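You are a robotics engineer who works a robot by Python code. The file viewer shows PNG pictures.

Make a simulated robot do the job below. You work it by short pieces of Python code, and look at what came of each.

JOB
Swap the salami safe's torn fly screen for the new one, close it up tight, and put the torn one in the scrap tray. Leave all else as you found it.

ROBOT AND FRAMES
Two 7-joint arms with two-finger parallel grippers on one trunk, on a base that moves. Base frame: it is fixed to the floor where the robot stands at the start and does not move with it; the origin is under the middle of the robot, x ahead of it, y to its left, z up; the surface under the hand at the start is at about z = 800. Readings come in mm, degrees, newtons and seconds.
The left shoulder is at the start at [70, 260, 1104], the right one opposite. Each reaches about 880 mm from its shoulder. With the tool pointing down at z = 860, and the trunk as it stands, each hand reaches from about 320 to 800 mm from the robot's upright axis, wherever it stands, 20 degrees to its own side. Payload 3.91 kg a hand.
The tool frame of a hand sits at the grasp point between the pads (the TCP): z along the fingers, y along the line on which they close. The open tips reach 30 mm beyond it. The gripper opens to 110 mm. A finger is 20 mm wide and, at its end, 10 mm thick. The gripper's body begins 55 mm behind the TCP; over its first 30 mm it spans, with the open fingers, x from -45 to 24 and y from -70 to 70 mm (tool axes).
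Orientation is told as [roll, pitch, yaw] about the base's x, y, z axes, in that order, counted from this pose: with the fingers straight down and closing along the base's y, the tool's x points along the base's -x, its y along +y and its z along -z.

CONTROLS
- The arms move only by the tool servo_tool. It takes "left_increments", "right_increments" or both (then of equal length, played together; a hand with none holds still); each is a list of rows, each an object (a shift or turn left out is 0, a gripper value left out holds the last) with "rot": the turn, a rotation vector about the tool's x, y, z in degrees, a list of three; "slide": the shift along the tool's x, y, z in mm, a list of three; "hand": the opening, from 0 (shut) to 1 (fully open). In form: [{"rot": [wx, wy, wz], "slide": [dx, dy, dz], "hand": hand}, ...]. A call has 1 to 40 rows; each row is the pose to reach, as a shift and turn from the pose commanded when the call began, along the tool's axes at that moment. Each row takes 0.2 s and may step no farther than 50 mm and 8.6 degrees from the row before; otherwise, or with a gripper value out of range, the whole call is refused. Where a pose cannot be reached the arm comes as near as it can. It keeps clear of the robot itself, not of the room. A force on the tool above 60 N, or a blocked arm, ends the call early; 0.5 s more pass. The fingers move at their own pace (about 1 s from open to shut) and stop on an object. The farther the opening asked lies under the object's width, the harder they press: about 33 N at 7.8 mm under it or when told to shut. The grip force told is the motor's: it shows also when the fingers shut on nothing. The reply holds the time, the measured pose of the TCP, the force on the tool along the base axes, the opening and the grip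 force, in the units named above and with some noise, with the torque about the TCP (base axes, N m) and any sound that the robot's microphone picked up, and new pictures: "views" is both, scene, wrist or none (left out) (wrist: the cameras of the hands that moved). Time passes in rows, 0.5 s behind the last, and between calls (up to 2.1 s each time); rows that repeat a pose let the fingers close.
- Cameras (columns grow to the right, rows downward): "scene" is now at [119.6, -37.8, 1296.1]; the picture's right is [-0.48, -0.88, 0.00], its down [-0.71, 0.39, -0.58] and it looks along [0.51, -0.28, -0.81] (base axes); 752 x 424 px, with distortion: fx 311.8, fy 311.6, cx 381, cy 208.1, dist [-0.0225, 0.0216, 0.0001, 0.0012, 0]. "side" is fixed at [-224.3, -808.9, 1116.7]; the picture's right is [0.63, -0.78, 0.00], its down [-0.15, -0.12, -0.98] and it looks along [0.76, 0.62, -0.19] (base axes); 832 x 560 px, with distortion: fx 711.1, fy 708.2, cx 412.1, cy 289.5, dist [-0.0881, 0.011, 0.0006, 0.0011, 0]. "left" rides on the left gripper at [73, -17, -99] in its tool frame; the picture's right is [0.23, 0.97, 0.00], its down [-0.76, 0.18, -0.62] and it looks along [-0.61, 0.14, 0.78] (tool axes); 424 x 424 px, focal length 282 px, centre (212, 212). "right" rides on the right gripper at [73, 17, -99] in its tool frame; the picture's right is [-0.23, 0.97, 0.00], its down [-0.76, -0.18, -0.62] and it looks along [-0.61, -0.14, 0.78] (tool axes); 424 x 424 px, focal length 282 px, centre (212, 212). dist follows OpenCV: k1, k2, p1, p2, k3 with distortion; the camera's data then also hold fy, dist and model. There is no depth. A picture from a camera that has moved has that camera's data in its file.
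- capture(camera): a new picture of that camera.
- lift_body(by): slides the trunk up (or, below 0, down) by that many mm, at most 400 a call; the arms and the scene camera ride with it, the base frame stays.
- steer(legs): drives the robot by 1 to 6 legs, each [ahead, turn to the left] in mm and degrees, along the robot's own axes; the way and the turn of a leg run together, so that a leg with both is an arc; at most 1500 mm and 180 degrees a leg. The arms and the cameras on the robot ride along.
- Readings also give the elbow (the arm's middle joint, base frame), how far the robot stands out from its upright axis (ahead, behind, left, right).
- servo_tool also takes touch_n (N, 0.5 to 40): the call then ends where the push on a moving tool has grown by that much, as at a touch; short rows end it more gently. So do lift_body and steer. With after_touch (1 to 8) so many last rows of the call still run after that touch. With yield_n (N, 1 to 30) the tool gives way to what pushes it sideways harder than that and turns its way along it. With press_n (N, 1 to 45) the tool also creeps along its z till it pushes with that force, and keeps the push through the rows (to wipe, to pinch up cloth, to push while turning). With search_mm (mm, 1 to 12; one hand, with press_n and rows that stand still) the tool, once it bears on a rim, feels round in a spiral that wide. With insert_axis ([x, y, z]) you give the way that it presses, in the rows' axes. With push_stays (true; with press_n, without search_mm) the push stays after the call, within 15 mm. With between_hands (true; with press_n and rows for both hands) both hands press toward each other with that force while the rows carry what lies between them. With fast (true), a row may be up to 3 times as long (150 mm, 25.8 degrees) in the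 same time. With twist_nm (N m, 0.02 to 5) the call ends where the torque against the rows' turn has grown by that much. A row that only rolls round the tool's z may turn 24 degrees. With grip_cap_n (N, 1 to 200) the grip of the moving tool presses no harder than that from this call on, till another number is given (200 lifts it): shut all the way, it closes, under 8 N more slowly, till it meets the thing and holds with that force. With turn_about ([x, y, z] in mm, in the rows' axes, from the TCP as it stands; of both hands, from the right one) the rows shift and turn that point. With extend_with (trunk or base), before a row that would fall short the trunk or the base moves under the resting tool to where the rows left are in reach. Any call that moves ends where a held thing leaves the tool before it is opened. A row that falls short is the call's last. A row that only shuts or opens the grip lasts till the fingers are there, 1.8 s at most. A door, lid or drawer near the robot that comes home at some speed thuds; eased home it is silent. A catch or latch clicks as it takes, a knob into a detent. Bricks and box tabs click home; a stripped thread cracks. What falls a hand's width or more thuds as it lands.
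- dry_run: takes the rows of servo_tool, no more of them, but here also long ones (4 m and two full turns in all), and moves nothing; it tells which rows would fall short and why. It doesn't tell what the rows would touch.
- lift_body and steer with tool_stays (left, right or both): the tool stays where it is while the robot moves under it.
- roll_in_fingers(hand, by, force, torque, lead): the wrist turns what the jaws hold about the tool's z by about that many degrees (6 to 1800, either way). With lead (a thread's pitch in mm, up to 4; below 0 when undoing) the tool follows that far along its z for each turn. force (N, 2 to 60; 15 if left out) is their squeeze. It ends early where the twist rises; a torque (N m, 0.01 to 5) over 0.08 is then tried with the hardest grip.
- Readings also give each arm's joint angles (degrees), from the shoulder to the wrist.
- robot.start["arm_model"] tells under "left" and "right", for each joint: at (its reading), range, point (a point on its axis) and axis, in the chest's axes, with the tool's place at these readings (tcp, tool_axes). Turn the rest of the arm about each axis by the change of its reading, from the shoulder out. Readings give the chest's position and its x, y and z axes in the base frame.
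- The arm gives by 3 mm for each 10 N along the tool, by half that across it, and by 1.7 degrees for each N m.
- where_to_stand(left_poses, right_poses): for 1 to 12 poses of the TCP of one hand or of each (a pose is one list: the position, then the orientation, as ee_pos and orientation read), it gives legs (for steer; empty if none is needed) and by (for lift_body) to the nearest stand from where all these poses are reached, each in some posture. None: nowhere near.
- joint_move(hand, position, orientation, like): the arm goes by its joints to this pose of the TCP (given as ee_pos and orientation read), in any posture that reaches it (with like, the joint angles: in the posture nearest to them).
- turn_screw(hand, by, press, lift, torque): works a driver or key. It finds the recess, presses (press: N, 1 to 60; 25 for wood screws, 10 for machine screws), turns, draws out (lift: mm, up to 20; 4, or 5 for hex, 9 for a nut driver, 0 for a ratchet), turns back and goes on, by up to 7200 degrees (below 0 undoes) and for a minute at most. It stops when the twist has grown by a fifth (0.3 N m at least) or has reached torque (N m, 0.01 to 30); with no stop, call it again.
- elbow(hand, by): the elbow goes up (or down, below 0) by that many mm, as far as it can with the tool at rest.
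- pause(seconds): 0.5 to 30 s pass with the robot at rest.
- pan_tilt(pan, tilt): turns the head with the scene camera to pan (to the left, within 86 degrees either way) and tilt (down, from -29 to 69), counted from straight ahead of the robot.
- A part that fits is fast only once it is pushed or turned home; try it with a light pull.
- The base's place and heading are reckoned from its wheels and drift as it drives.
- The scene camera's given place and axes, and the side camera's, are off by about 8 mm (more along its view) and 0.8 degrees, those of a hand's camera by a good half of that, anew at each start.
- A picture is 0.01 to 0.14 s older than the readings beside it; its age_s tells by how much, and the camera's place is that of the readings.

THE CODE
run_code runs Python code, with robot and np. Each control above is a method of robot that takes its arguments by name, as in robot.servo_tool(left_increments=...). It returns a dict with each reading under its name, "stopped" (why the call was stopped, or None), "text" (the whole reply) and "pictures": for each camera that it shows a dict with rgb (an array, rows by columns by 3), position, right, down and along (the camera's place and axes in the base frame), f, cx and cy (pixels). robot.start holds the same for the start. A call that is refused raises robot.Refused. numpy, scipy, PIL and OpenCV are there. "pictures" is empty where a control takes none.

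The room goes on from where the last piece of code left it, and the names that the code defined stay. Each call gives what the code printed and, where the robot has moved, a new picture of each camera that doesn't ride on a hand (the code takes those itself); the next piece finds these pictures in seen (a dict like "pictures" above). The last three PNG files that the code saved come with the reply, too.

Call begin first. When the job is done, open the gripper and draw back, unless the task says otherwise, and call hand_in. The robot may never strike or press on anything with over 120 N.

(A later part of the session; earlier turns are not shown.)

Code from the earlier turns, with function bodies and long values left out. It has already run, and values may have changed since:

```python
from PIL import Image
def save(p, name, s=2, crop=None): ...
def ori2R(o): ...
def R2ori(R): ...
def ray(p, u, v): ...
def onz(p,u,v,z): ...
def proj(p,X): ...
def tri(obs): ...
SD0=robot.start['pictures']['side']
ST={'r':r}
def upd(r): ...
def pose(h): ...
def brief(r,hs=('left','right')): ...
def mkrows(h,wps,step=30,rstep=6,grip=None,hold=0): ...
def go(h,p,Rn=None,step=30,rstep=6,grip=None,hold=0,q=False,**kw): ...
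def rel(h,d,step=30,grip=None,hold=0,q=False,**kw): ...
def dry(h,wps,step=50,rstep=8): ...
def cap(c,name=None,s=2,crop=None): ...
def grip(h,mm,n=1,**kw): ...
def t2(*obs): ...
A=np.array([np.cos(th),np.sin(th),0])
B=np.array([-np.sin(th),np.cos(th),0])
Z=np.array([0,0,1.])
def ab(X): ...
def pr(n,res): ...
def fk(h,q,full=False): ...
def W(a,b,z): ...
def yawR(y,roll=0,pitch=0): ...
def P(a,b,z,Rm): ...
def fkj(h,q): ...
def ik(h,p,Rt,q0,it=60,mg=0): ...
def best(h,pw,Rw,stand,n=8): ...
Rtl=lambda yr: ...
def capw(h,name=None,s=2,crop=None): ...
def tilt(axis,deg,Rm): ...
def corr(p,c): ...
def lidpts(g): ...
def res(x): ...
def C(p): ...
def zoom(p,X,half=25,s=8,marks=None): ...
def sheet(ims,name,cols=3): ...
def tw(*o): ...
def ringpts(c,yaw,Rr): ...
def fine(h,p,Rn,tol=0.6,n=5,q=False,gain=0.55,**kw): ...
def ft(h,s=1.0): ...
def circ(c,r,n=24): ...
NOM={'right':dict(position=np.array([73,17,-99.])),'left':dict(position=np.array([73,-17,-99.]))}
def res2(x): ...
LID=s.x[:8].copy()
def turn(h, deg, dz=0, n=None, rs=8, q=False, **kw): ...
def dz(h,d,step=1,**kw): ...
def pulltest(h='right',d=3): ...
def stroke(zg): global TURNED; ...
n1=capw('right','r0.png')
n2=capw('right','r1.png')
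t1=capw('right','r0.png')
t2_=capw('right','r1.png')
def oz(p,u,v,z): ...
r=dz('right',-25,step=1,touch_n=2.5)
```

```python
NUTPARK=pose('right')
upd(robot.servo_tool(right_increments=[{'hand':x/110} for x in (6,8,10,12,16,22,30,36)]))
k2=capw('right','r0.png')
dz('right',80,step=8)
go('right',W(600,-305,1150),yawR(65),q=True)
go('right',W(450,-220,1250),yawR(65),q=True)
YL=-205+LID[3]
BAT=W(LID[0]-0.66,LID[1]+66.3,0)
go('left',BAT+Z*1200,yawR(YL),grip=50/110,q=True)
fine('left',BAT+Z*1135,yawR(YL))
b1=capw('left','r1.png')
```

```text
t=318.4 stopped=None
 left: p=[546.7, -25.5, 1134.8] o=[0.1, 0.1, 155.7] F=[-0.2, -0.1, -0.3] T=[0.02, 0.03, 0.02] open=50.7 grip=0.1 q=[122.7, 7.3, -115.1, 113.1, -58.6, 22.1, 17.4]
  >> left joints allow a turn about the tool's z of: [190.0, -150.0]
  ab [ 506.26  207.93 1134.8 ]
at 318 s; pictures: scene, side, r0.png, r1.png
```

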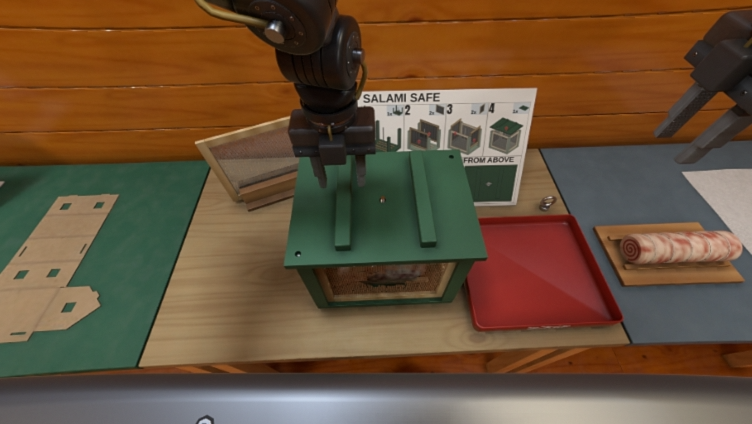

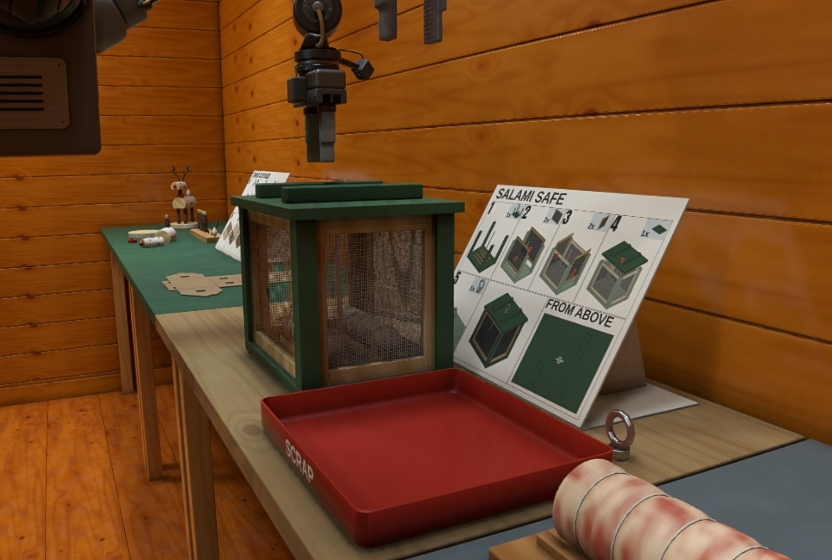

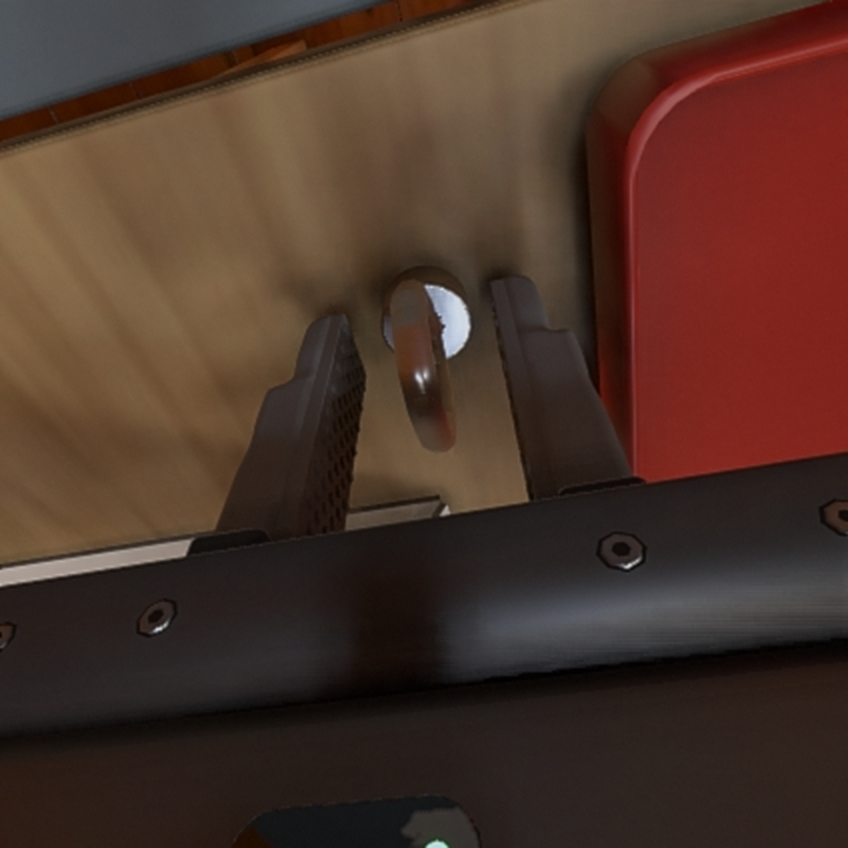

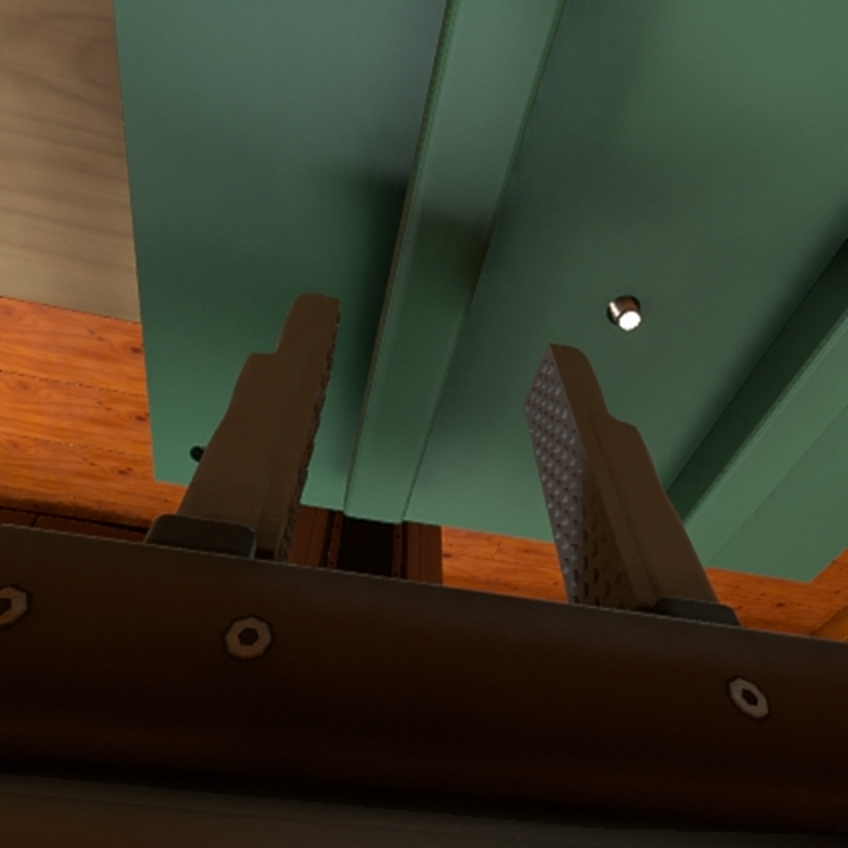

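```python
go('left',BAT+Z*1094,yawR(YL),step=10,q=True)
fine('left',BAT+Z*1092,yawR(YL))
r=dz('left',-12,step=1,touch_n=3); brief(r,('left',))
dz('left',1.0); ft('left',0.5)
upd(robot.servo_tool(left_increments=[{'hand':30/110}])); upd(robot.servo_tool(left_increments=[{'hand':24/110}]))
upd(robot.servo_tool(left_increments=[{'hand':0}])); ft('left')
b2=capw('left','r1.png')
```

```text
t=322.5 stopped=None
 left: p=[546.1, -23.7, 1093.8] o=[0.1, 0.0, 155.5] F=[0.3, -0.5, 0.2] T=[0.03, -0.02, -0.02] open=50.7 grip=0.1 q=[118.1, 6.1, -117.9, 113.2, -56.8, 16.5, 17.6]
  >> left joints allow a turn about the tool's z of: [190.0, -150.0]
  ab [ 504.95  209.31 1093.8 ]
t=325.1 stopped=stopped in row 10 (left hand): the force on the tool changed by as much as was asked; the commanded pose now lies on the row's line, as far along as the tool got
 left: p=[546.0, -25.4, 1083.7] o=[0.0, 0.0, 155.6] F=[-0.2, -0.6, 0.6] T=[0.01, 0.02, 0.0] open=50.7 grip=0.2 q=[117.0, 5.8, -118.3, 112.9, -56.7, 15.5, 17.5]
  >> left joints allow a turn about the tool's z of: [190.0, -160.0] | stopped in row 10 (left hand): the force on the tool changed by as much as was asked; the commanded pose now lies on the row's line, as far along as the tool got
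  pos [ 504.71  208.65 1083.7 ] ori [0.1, 0.0, 155.5] F(ab) [-0.27 -0.13 -0.2 ] T(ab) [-0.01  0.03  0.01] open 50.7 g 0.1
  pos [ 506.7   209.35 1084.2 ] ori [0.0, 0.0, 155.4] F(ab) [-0.99  1.41  0.3 ] T(ab) [-0.11  0.06 -0.06] open 24.5 g 32.2
at 330 s; pictures: scene, side, r1.png
```

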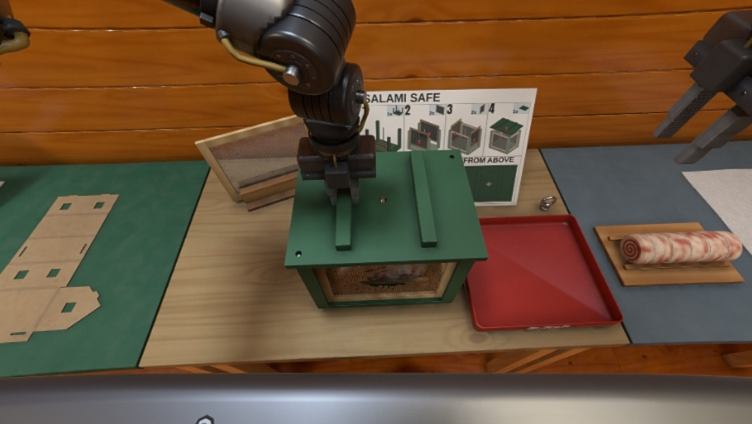

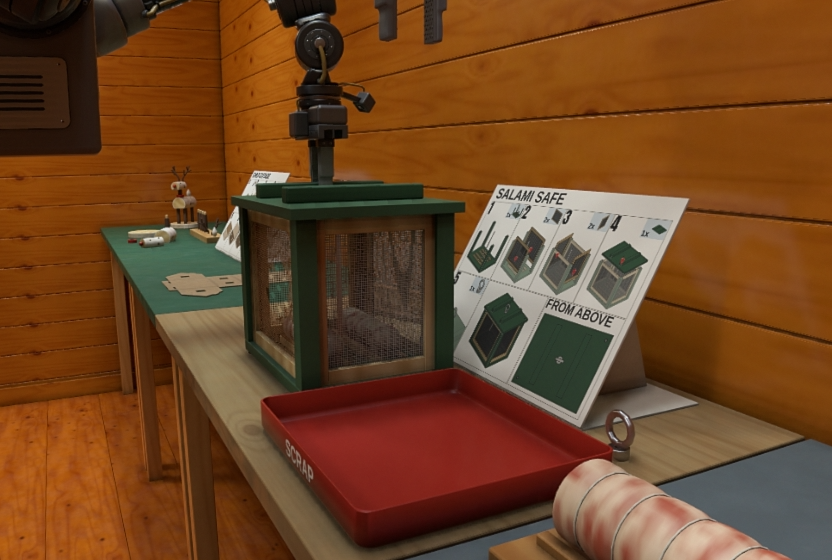

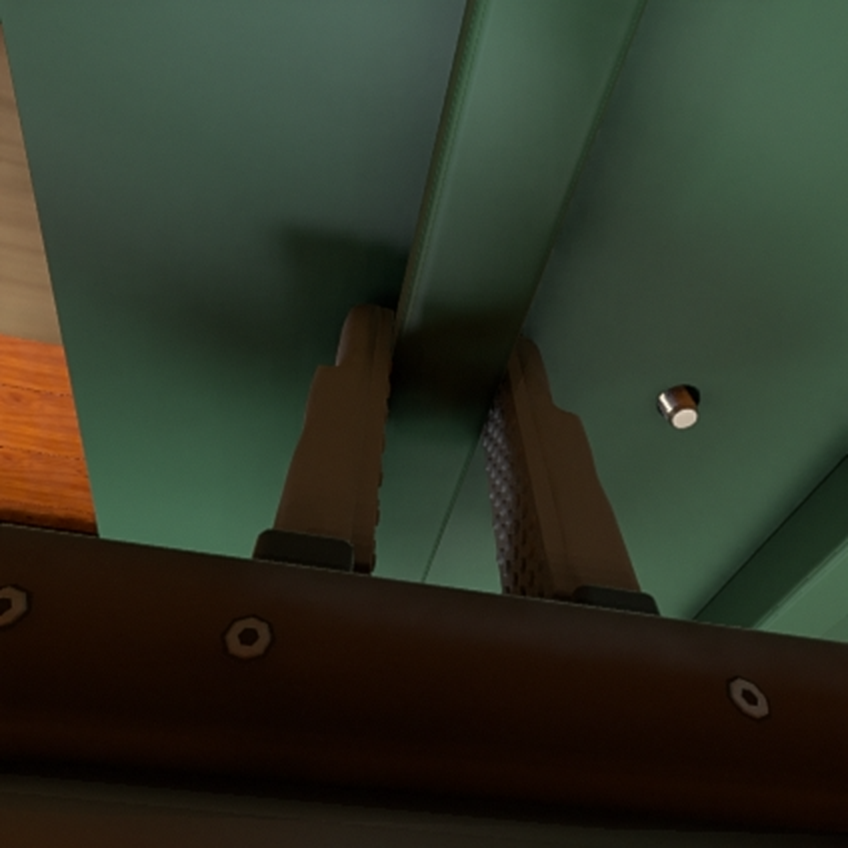

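```python
LIDGRIP=pose('left'); LREF=[(pose('left'),b2)]
for d in (4,4,6):
    r=dz('left',d,step=1,touch_n=15); F,T=ft('left',0.7); LREF.append((pose('left'),capw('left')))
    if r['stopped']: print(r['stopped']); break
save(LREF[-1][1],'r1.png')
d=cap('side','s.png',4,(220,140,480,260))
```

```text
pos [ 505.84  207.63 1090.3 ] ori [-0.7, 0.0, 155.5] F(ab) [ 0.08 -0.4  -4.1 ] T(ab) [ 0.4  -0.01  0.02] open 24.5 g 31.9
  pos [ 504.87  208.06 1094.1 ] ori [-0.3, -0.2, 155.5] F(ab) [-0.05 -0.13 -6.  ] T(ab) [ 0.37 -0.01 -0.01] open 24.5 g 32.1
  pos [ 505.57  208.94 1099.2 ] ori [-0.3, -0.2, 155.5] F(ab) [ 1.08  0.28 -5.8 ] T(ab) [ 0.31 -0.01 -0.02] open 24.5 g 32.2
at 337 s; pictures: scene, side, r1.png, s.png
```

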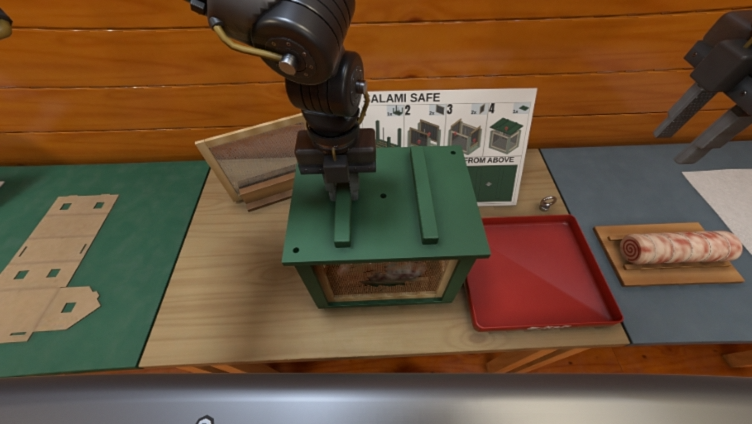

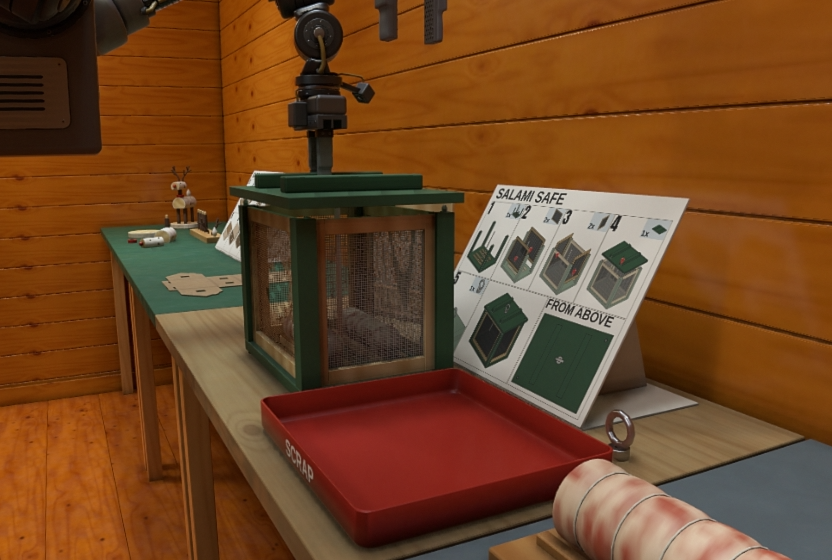

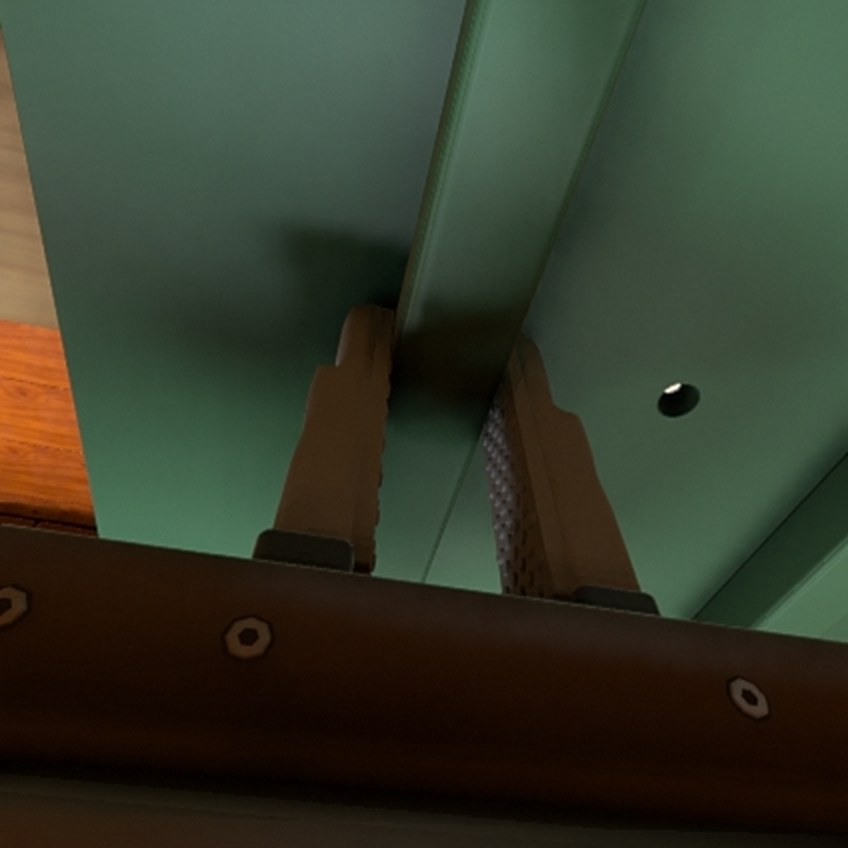

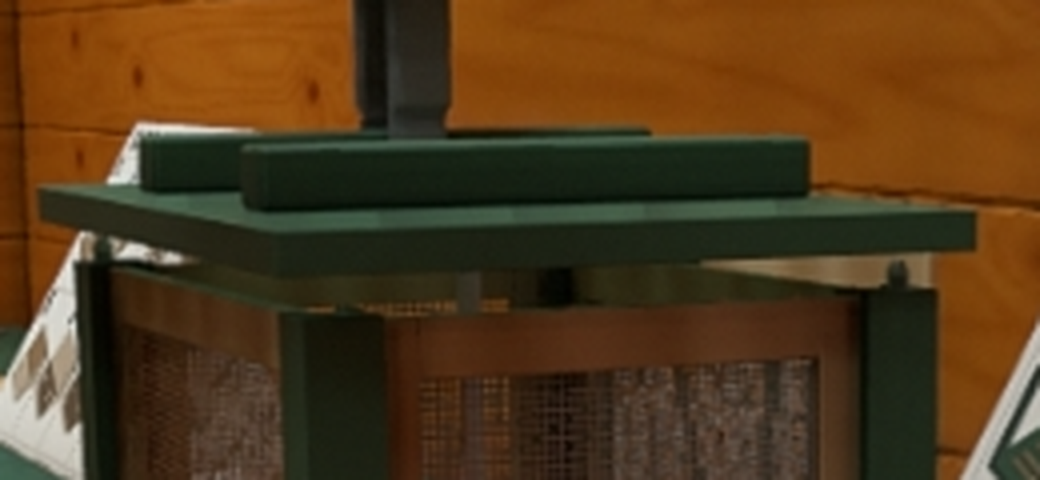

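```python
for d in (6,8):
    r=dz('left',d,step=1,touch_n=10); F,T=ft('left',0.5); LREF.append((pose('left'),capw('left')))
r=dz('left',35,step=5); ft('left',0.5)
PARK=W(470,548,0)
dry('left',[(PARK+Z*1150,yawR(YL)),(PARK+Z*845,yawR(YL))])
go('left',PARK+Z*1150,yawR(YL),step=18)
go('left',PARK+Z*1075,yawR(YL),step=15)
ft('left',0.5)
```

```text
pos [ 504.26  208.44 1106.7 ] ori [-0.3, -0.2, 155.5] F(ab) [ 0.48 -0.55 -5.7 ] T(ab) [0.31 0.   0.01] open 24.5 g 31.8
  pos [ 504.45  207.31 1112.2 ] ori [0.0, 0.4, 155.4] F(ab) [ 0.61 -0.6  -4.5 ] T(ab) [0.38 0.02 0.  ] open 24.5 g 32.0
  pos [ 504.08  208.58 1148.2 ] ori [0.0, 0.4, 155.4] F(ab) [-1.36 -0.63 -5.6 ] T(ab) [ 0.35 -0.02 -0.02] open 24.5 g 32.3
every row is in reach
t=348.3 stopped=None
 left: p=[656.8, 298.3, 1148.9] o=[0.1, -0.2, 155.8] F=[0.1, 0.3, -5.6] T=[0.34, -0.15, 0.0] open=24.5 grip=32.4 q=[139.1, 57.4, -134.3, 128.0, -74.6, 18.9, -23.9]
  >> left joints allow a turn about the tool's z of: [140.0, -190.0]
t=349.9 stopped=None
 left: p=[657.9, 299.3, 1074.3] o=[0.1, -0.2, 155.9] F=[0.2, -0.4, -5.0] T=[0.36, -0.15, 0.03] open=24.5 grip=32.0 q=[126.3, 59.1, -133.5, 127.5, -70.3, 7.5, -24.3]
  >> left joints allow a turn about the tool's z of: [140.0, -190.0]
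  pos [ 469.46  549.26 1074.  ] ori [0.1, -0.3, 155.4] F(ab) [-0.09 -0.04 -5.7 ] T(ab) [ 0.34  0.   -0.03] open 24.5 g 32.2
at 350 s; pictures: scene, side
```

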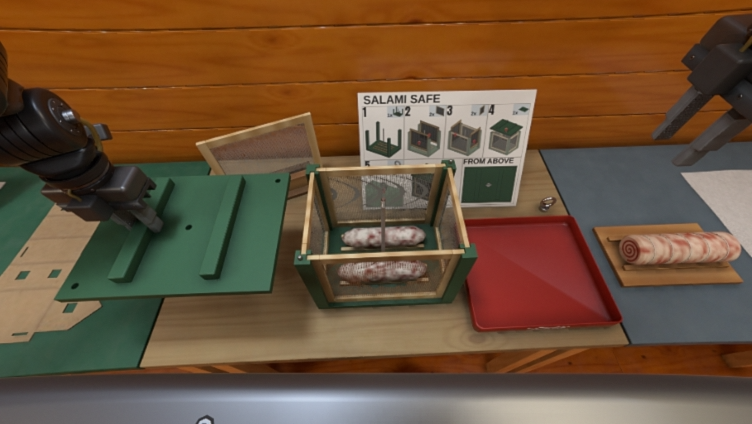

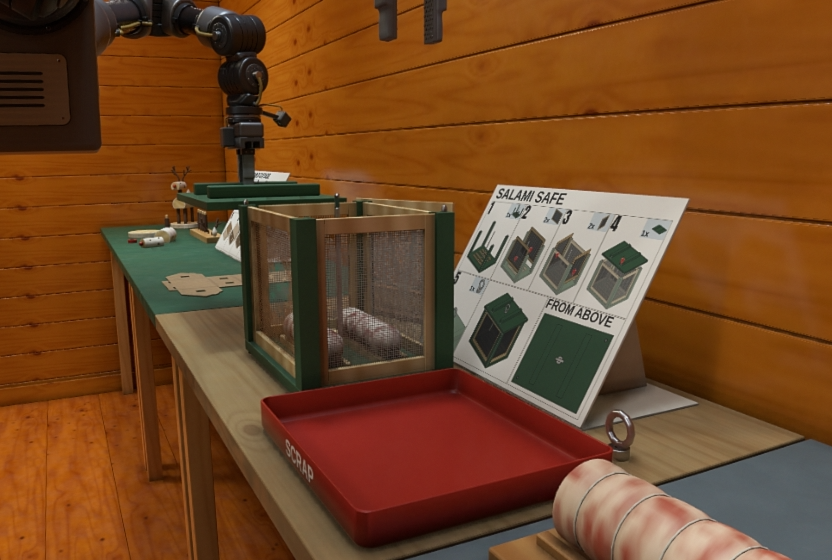

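```python
go('left',PARK+Z*950,yawR(YL),step=15,q=True); ft('left',0.5)
go('left',PARK+Z*862,yawR(YL),step=10,q=True); fine('left',PARK+Z*860,yawR(YL)); ft('left',0.5)
r=dz('left',-25,step=1,touch_n=6); brief(r,('left',)); ft('left')
print(r['chest position'])
```

```text
pos [470.54 547.89 952.3 ] ori [-0.2, 0.2, 155.7] F(ab) [-0.33 -0.48 -5.  ] T(ab) [0.36 0.01 0.02] open 24.5 g 32.5
t=357.9 stopped=None
 left: p=[657.6, 297.8, 860.8] o=[0.1, 0.0, 155.5] F=[0.5, -1.0, 4.9] T=[0.07, 0.17, 0.01] open=24.5 grip=32.3 q=[83.5, 56.9, -122.4, 110.4, -54.9, -15.7, -37.9]
  >> left joints allow a turn about the tool's z of: [140.0, -210.0]
  ab [470.13 547.81 860.8 ]
  pos [470.13 547.81 860.8 ] ori [0.1, 0.1, 155.5] F(ab) [ 1.84 -1.35  5.4 ] T(ab) [0.03 0.17 0.02] open 24.5 g 32.0
t=359.9 stopped=stopped in row 5 (left hand): the force on the tool changed by as much as was asked; the commanded pose now lies on the row's line, as far along as the tool got
 left: p=[656.8, 299.3, 861.2] o=[0.2, 0.1, 155.6] F=[0.7, 1.0, -2.5] T=[-0.01, 0.01, 0.06] open=24.5 grip=31.7 q=[83.5, 57.2, -122.2, 110.5, -54.9, -15.8, -38.1]
  >> left joints allow a turn about the tool's z of: [140.0, -210.0] | stopped in row 5 (left hand): the force on the tool changed by as much as was asked; the commanded pose now lies on the row's line, as far along as the tool got
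  pos [469.65 546.71 860.5 ] ori [0.0, 0.1, 155.5] F(ab) [ 0.1   0.27 -2.1 ] T(ab) [-0.06  0.01  0.01] open 24.5 g 32.4
[121.1, 123.6, 1303.6]
at 361 s; pictures: scene, side
```

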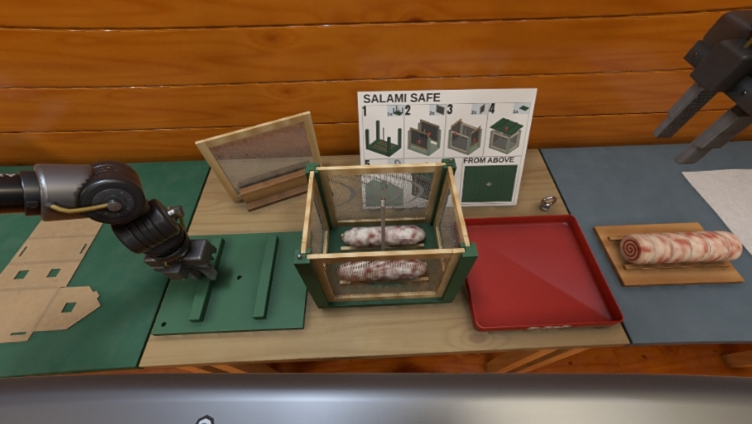

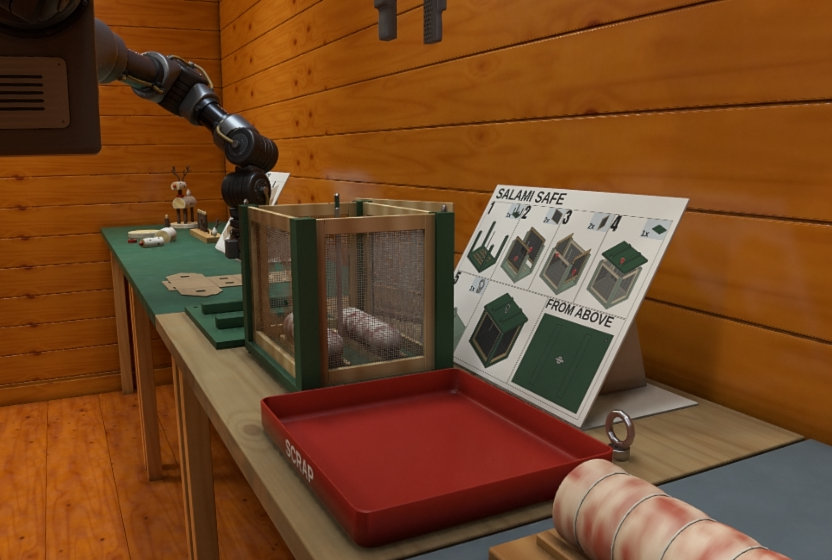

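```python
d=cap('side','s.png',8,(150,270,290,370))
sc=cap('scene','a.png',5,(130,200,340,360))
b3=capw('left','r1.png')
```

```text
at 361 s; pictures: s.png, a.png, r1.png
```

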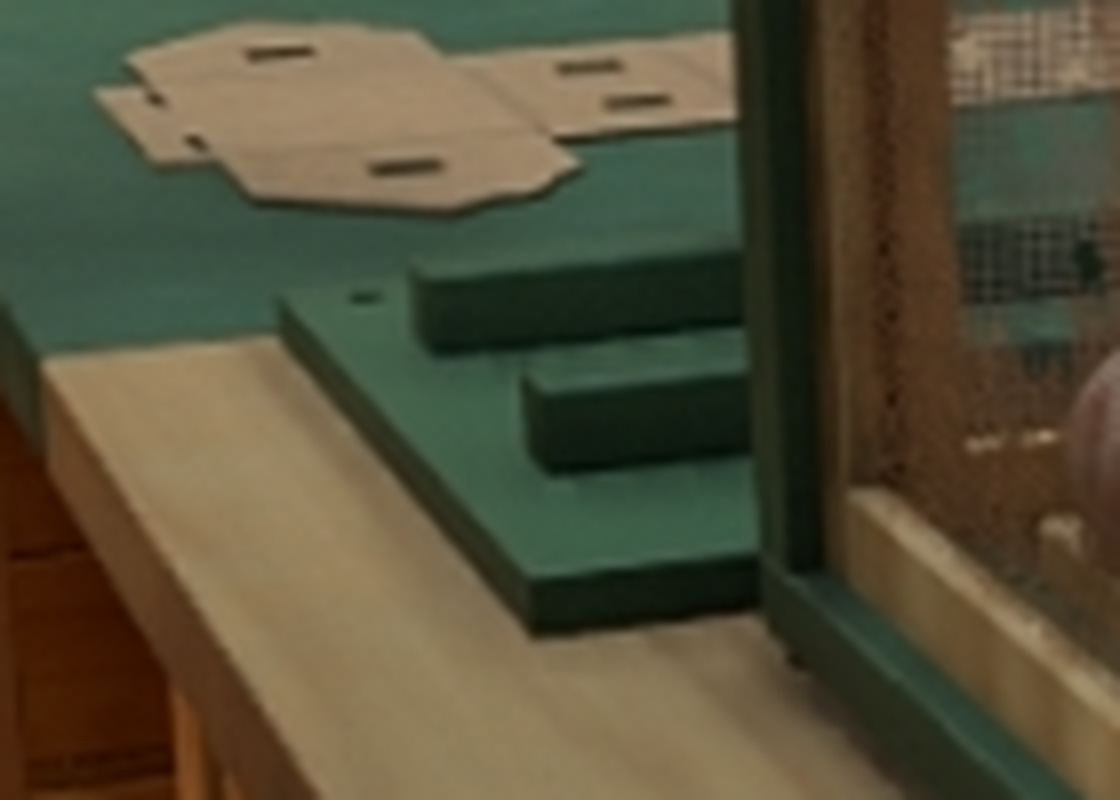

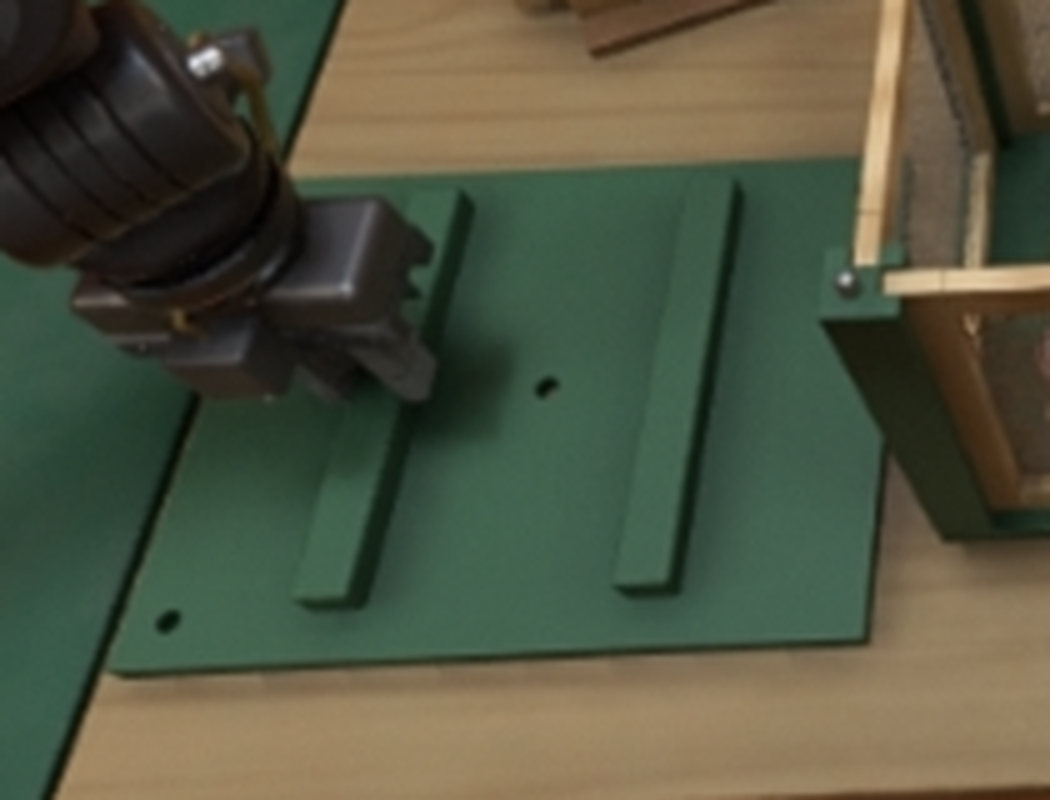

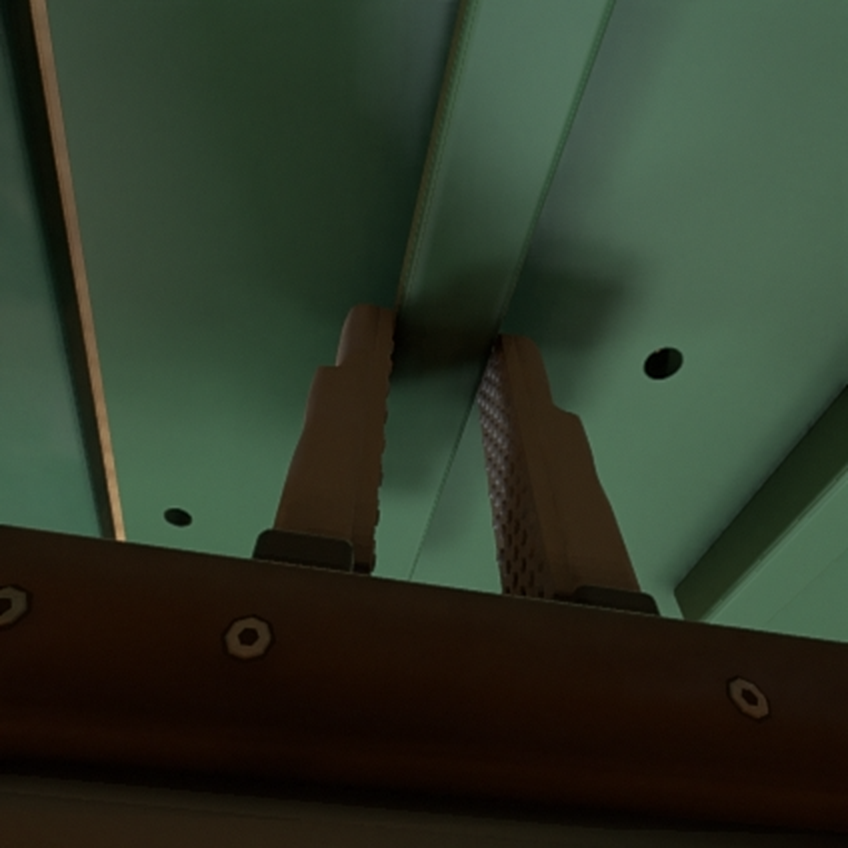

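```python
qn=C(NOM['left'])
for zz in (30,40,47,48,50):
    print(zz,'centre hole',onz(qn,663/2,363/2,zz),'FL hole',onz(qn,178/2,517/2,zz))
print('at grip',onz(qn,679/2,399/2,30))
sheet([Image.fromarray(p['rgb']).crop((230,130,400,260)).resize((510,390),Image.BICUBIC) for _,p in LREF],'z.png')
print([p[0][2] for p,_ in LREF])
lc=W(470,549-66.3,1044); u=A; v=B
print(proj(SD0,[lc-118.4*u+158*v,lc-118.4*u-158*v,lc+118.4*u-158*v]))
lc=W(505.4,141.9,1054); print(proj(SD0,[lc-118.4*u+158*v,lc-118.4*u-158*v,lc+118.4*u-158*v]))
import os; print(os.listdir('.'))
```

```text
30 centre hole [10.7  55.33 30.  ] FL hole [-75.6  -65.01  30.  ]
40 centre hole [ 5.61 61.62 40.  ] FL hole [-87.9  -68.77  40.  ]
47 centre hole [ 2.05 66.03 47.  ] FL hole [-96.52 -71.4   47.  ]
48 centre hole [ 1.54 66.66 48.  ] FL hole [-97.75 -71.78  48.  ]
50 centre hole [ 0.52 67.92 50.  ] FL hole [-100.21  -72.53   50.  ]
at grip [ 1.47 64.8  30.  ]
[np.float64(1084.2), np.float64(1090.3), np.float64(1094.1), np.float64(1099.2), np.float64(1106.7), np.float64(1112.2)]
[[183.19 190.85]
 [213.06 199.78]
 [351.6  195.25]]
[[238.3  193.56]
 [297.64 206.69]
 [470.86 200.6 ]]
['now.json', '.link', 'r1.png', 'r.png', '.new', 'a.png', '.mark', 'c.png', 's.png', '.shown', 'l.png', 'z.png', 'printed.txt', 'r2.png', 'pics', 'r0.png', 'b.png']
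at 361 s; pictures: z.png
```

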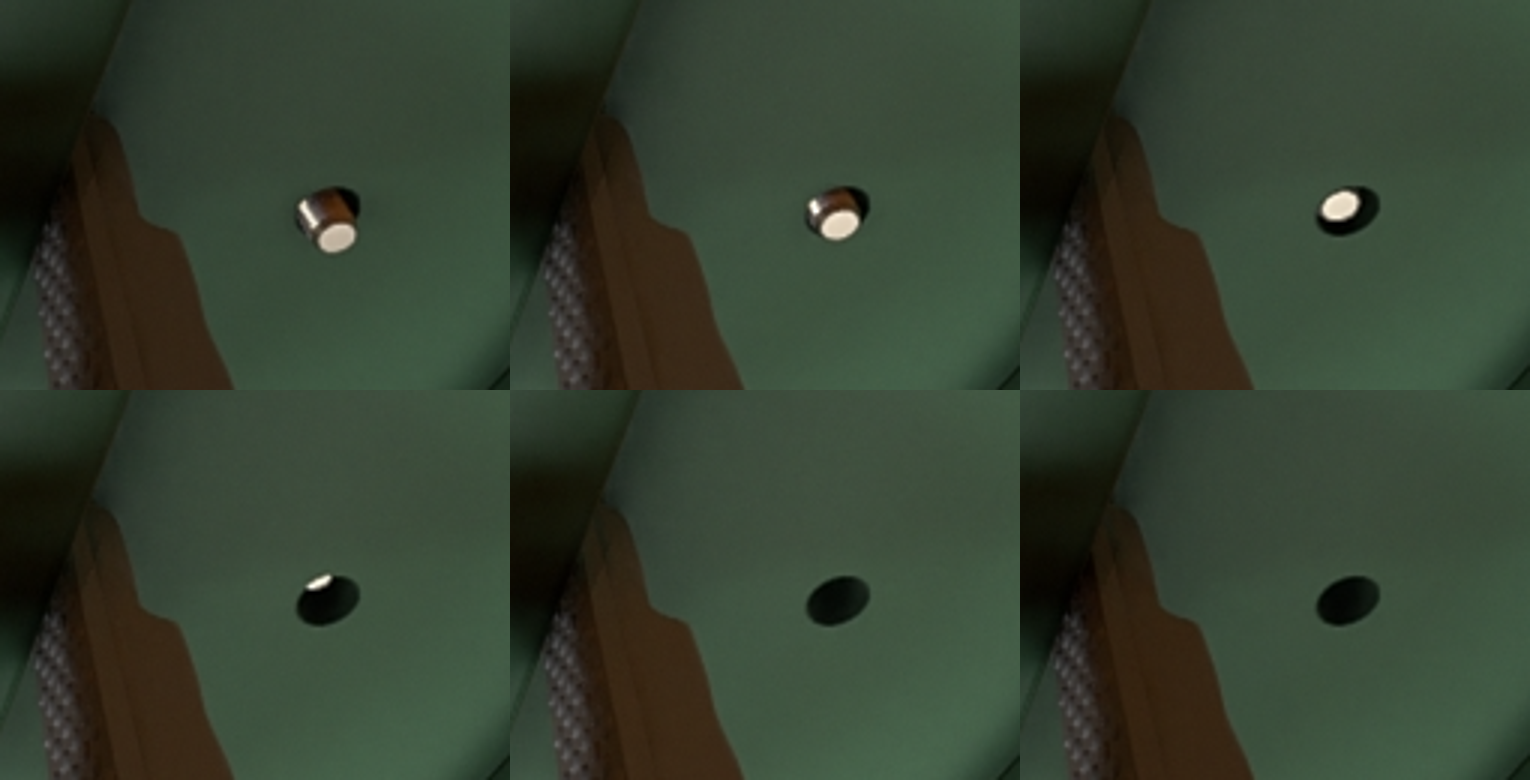

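```python
LOG=[]
def upd(r):
    ST['r']=r; LOG.append(r['text'])
    known=('clock','left_','right_','trunk travel','robot x','stands out','chest','head pan','left joints allow','right joints allow','stopped in row')
    ex=[l for l in r['text'].split('\n') if l.strip() and not l.startswith(known)]
    if ex: print('  !!',' | '.join(ex))
    return r
LIDPARK=pose('left')
upd(robot.servo_tool(left_increments=[{'hand':x/110} for x in (22,26,30,40,50)]))
b4=capw('left','r0.png')
dz('left',60,step=10)
go('left',W(520,520,1150),yawR(YL),q=True)
go('left',W(470,480,1250),yawR(-150),q=True)
# right hand: look at the front screen's top from above
go('right',W(420,20,1200),yawR(65),q=True,grip=1.0); ft('right',0.5)
f1=capw('right','r1.png')
sc=cap('scene','a.png',5,(280,140,490,320))
```

```text
pos [ 420.29   20.33 1200.  ] ori [0.0, 0.1, 64.9] F(ab) [-0.24 -0.44  0.5 ] T(ab) [-0.02  0.    0.  ] open 109.8 g 0.0
at 373 s; pictures: scene, side, r0.png, r1.png, a.png
```

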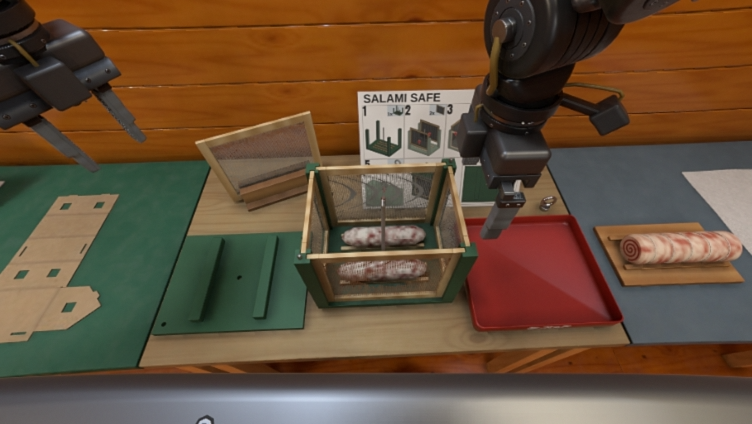

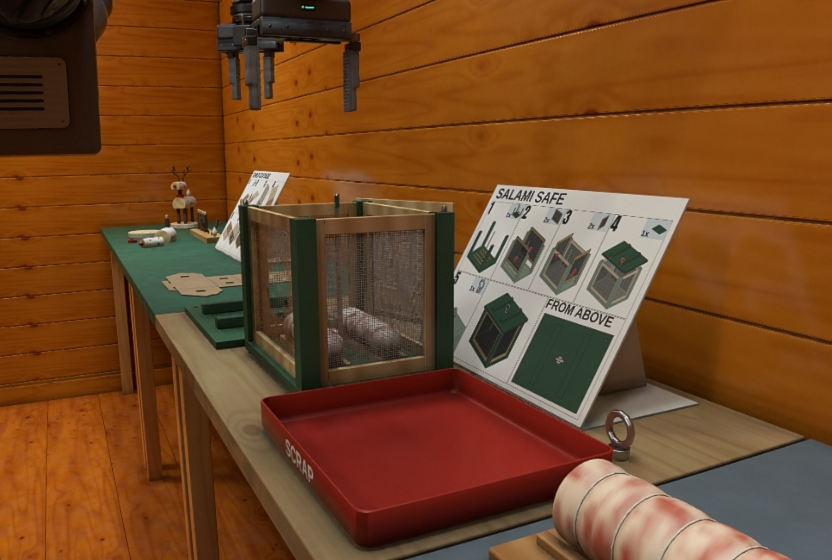

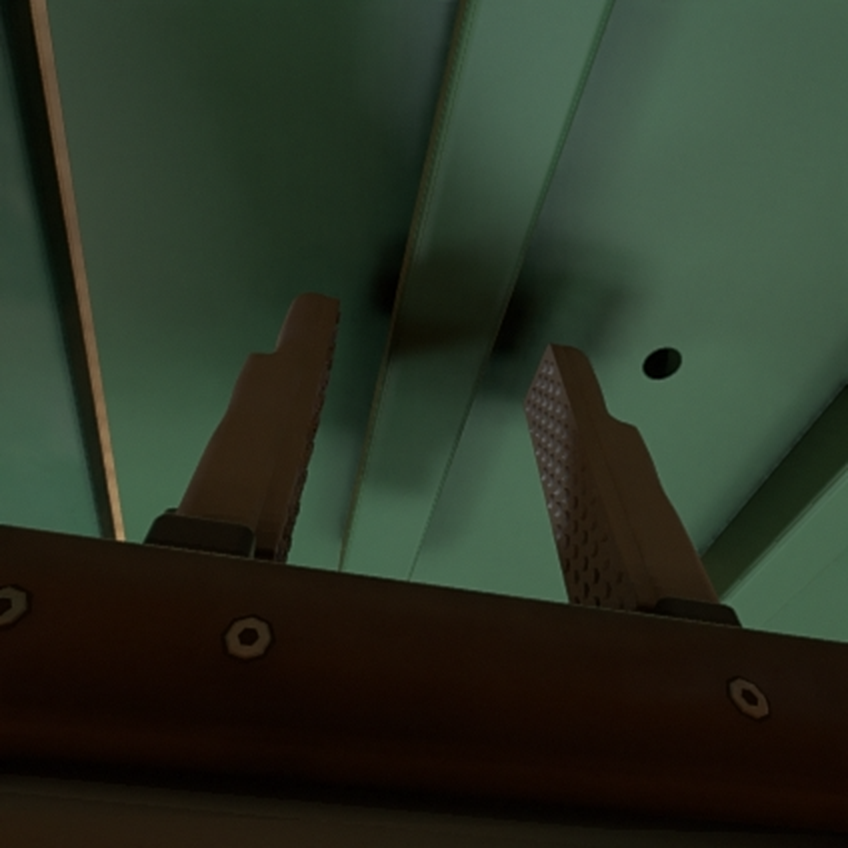

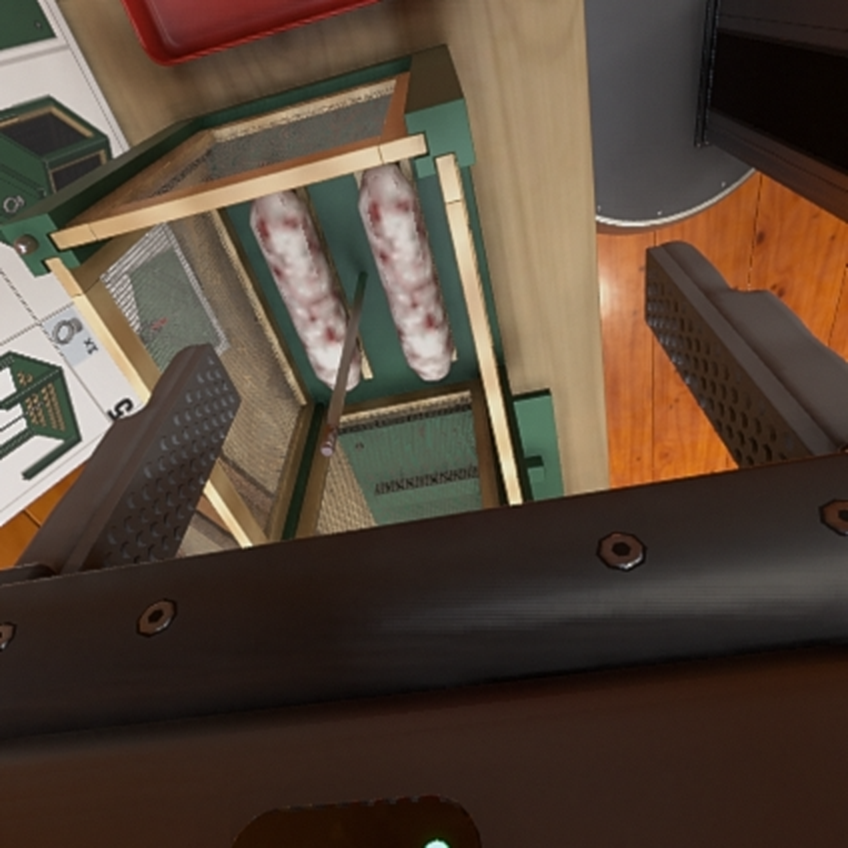

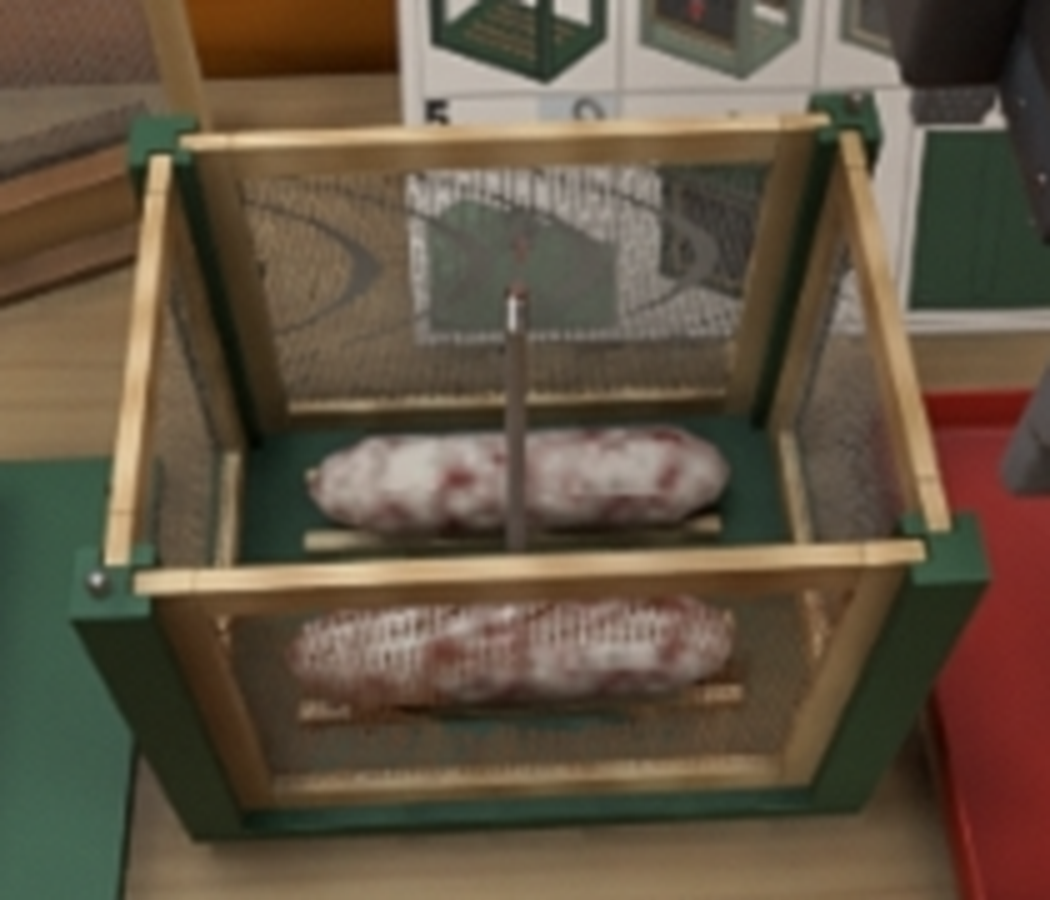

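```python
go('right',W(420,10,1260),yawR(65),q=True); ft('right',0.5); f2=capw('right','r0.png')
go('right',W(420,100,1260),yawR(155),q=True)
go('right',W(430,250,1230),yawR(245),q=True); ft('right',0.5); f3=capw('right','r1.png')
go('right',W(430,170,1230),yawR(200),q=True)
go('right',W(500,140,1200),yawR(145),q=True); ft('right',0.5); f4=capw('right','r2.png')
```

```text
pos [ 420.3     9.19 1260.9 ] ori [-0.1, 0.1, 64.9] F(ab) [ 0.5   0.12 -0.6 ] T(ab) [-0.01  0.    0.02] open 109.8 g 0.1
  pos [ 430.53  249.42 1231.  ] ori [-0.3, 0.1, -115.4] F(ab) [-0.22  0.23 -0.2 ] T(ab) [0.01 0.03 0.01] open 109.8 g 0.1
  pos [ 501.37  142.21 1199.6 ] ori [0.3, -0.1, 145.2] F(ab) [-0.62  0.15 -0.1 ] T(ab) [ 0.03 -0.06  0.  ] open 109.8 g 0.0
at 387 s; pictures: scene, side, r0.png, r1.png, r2.png
```

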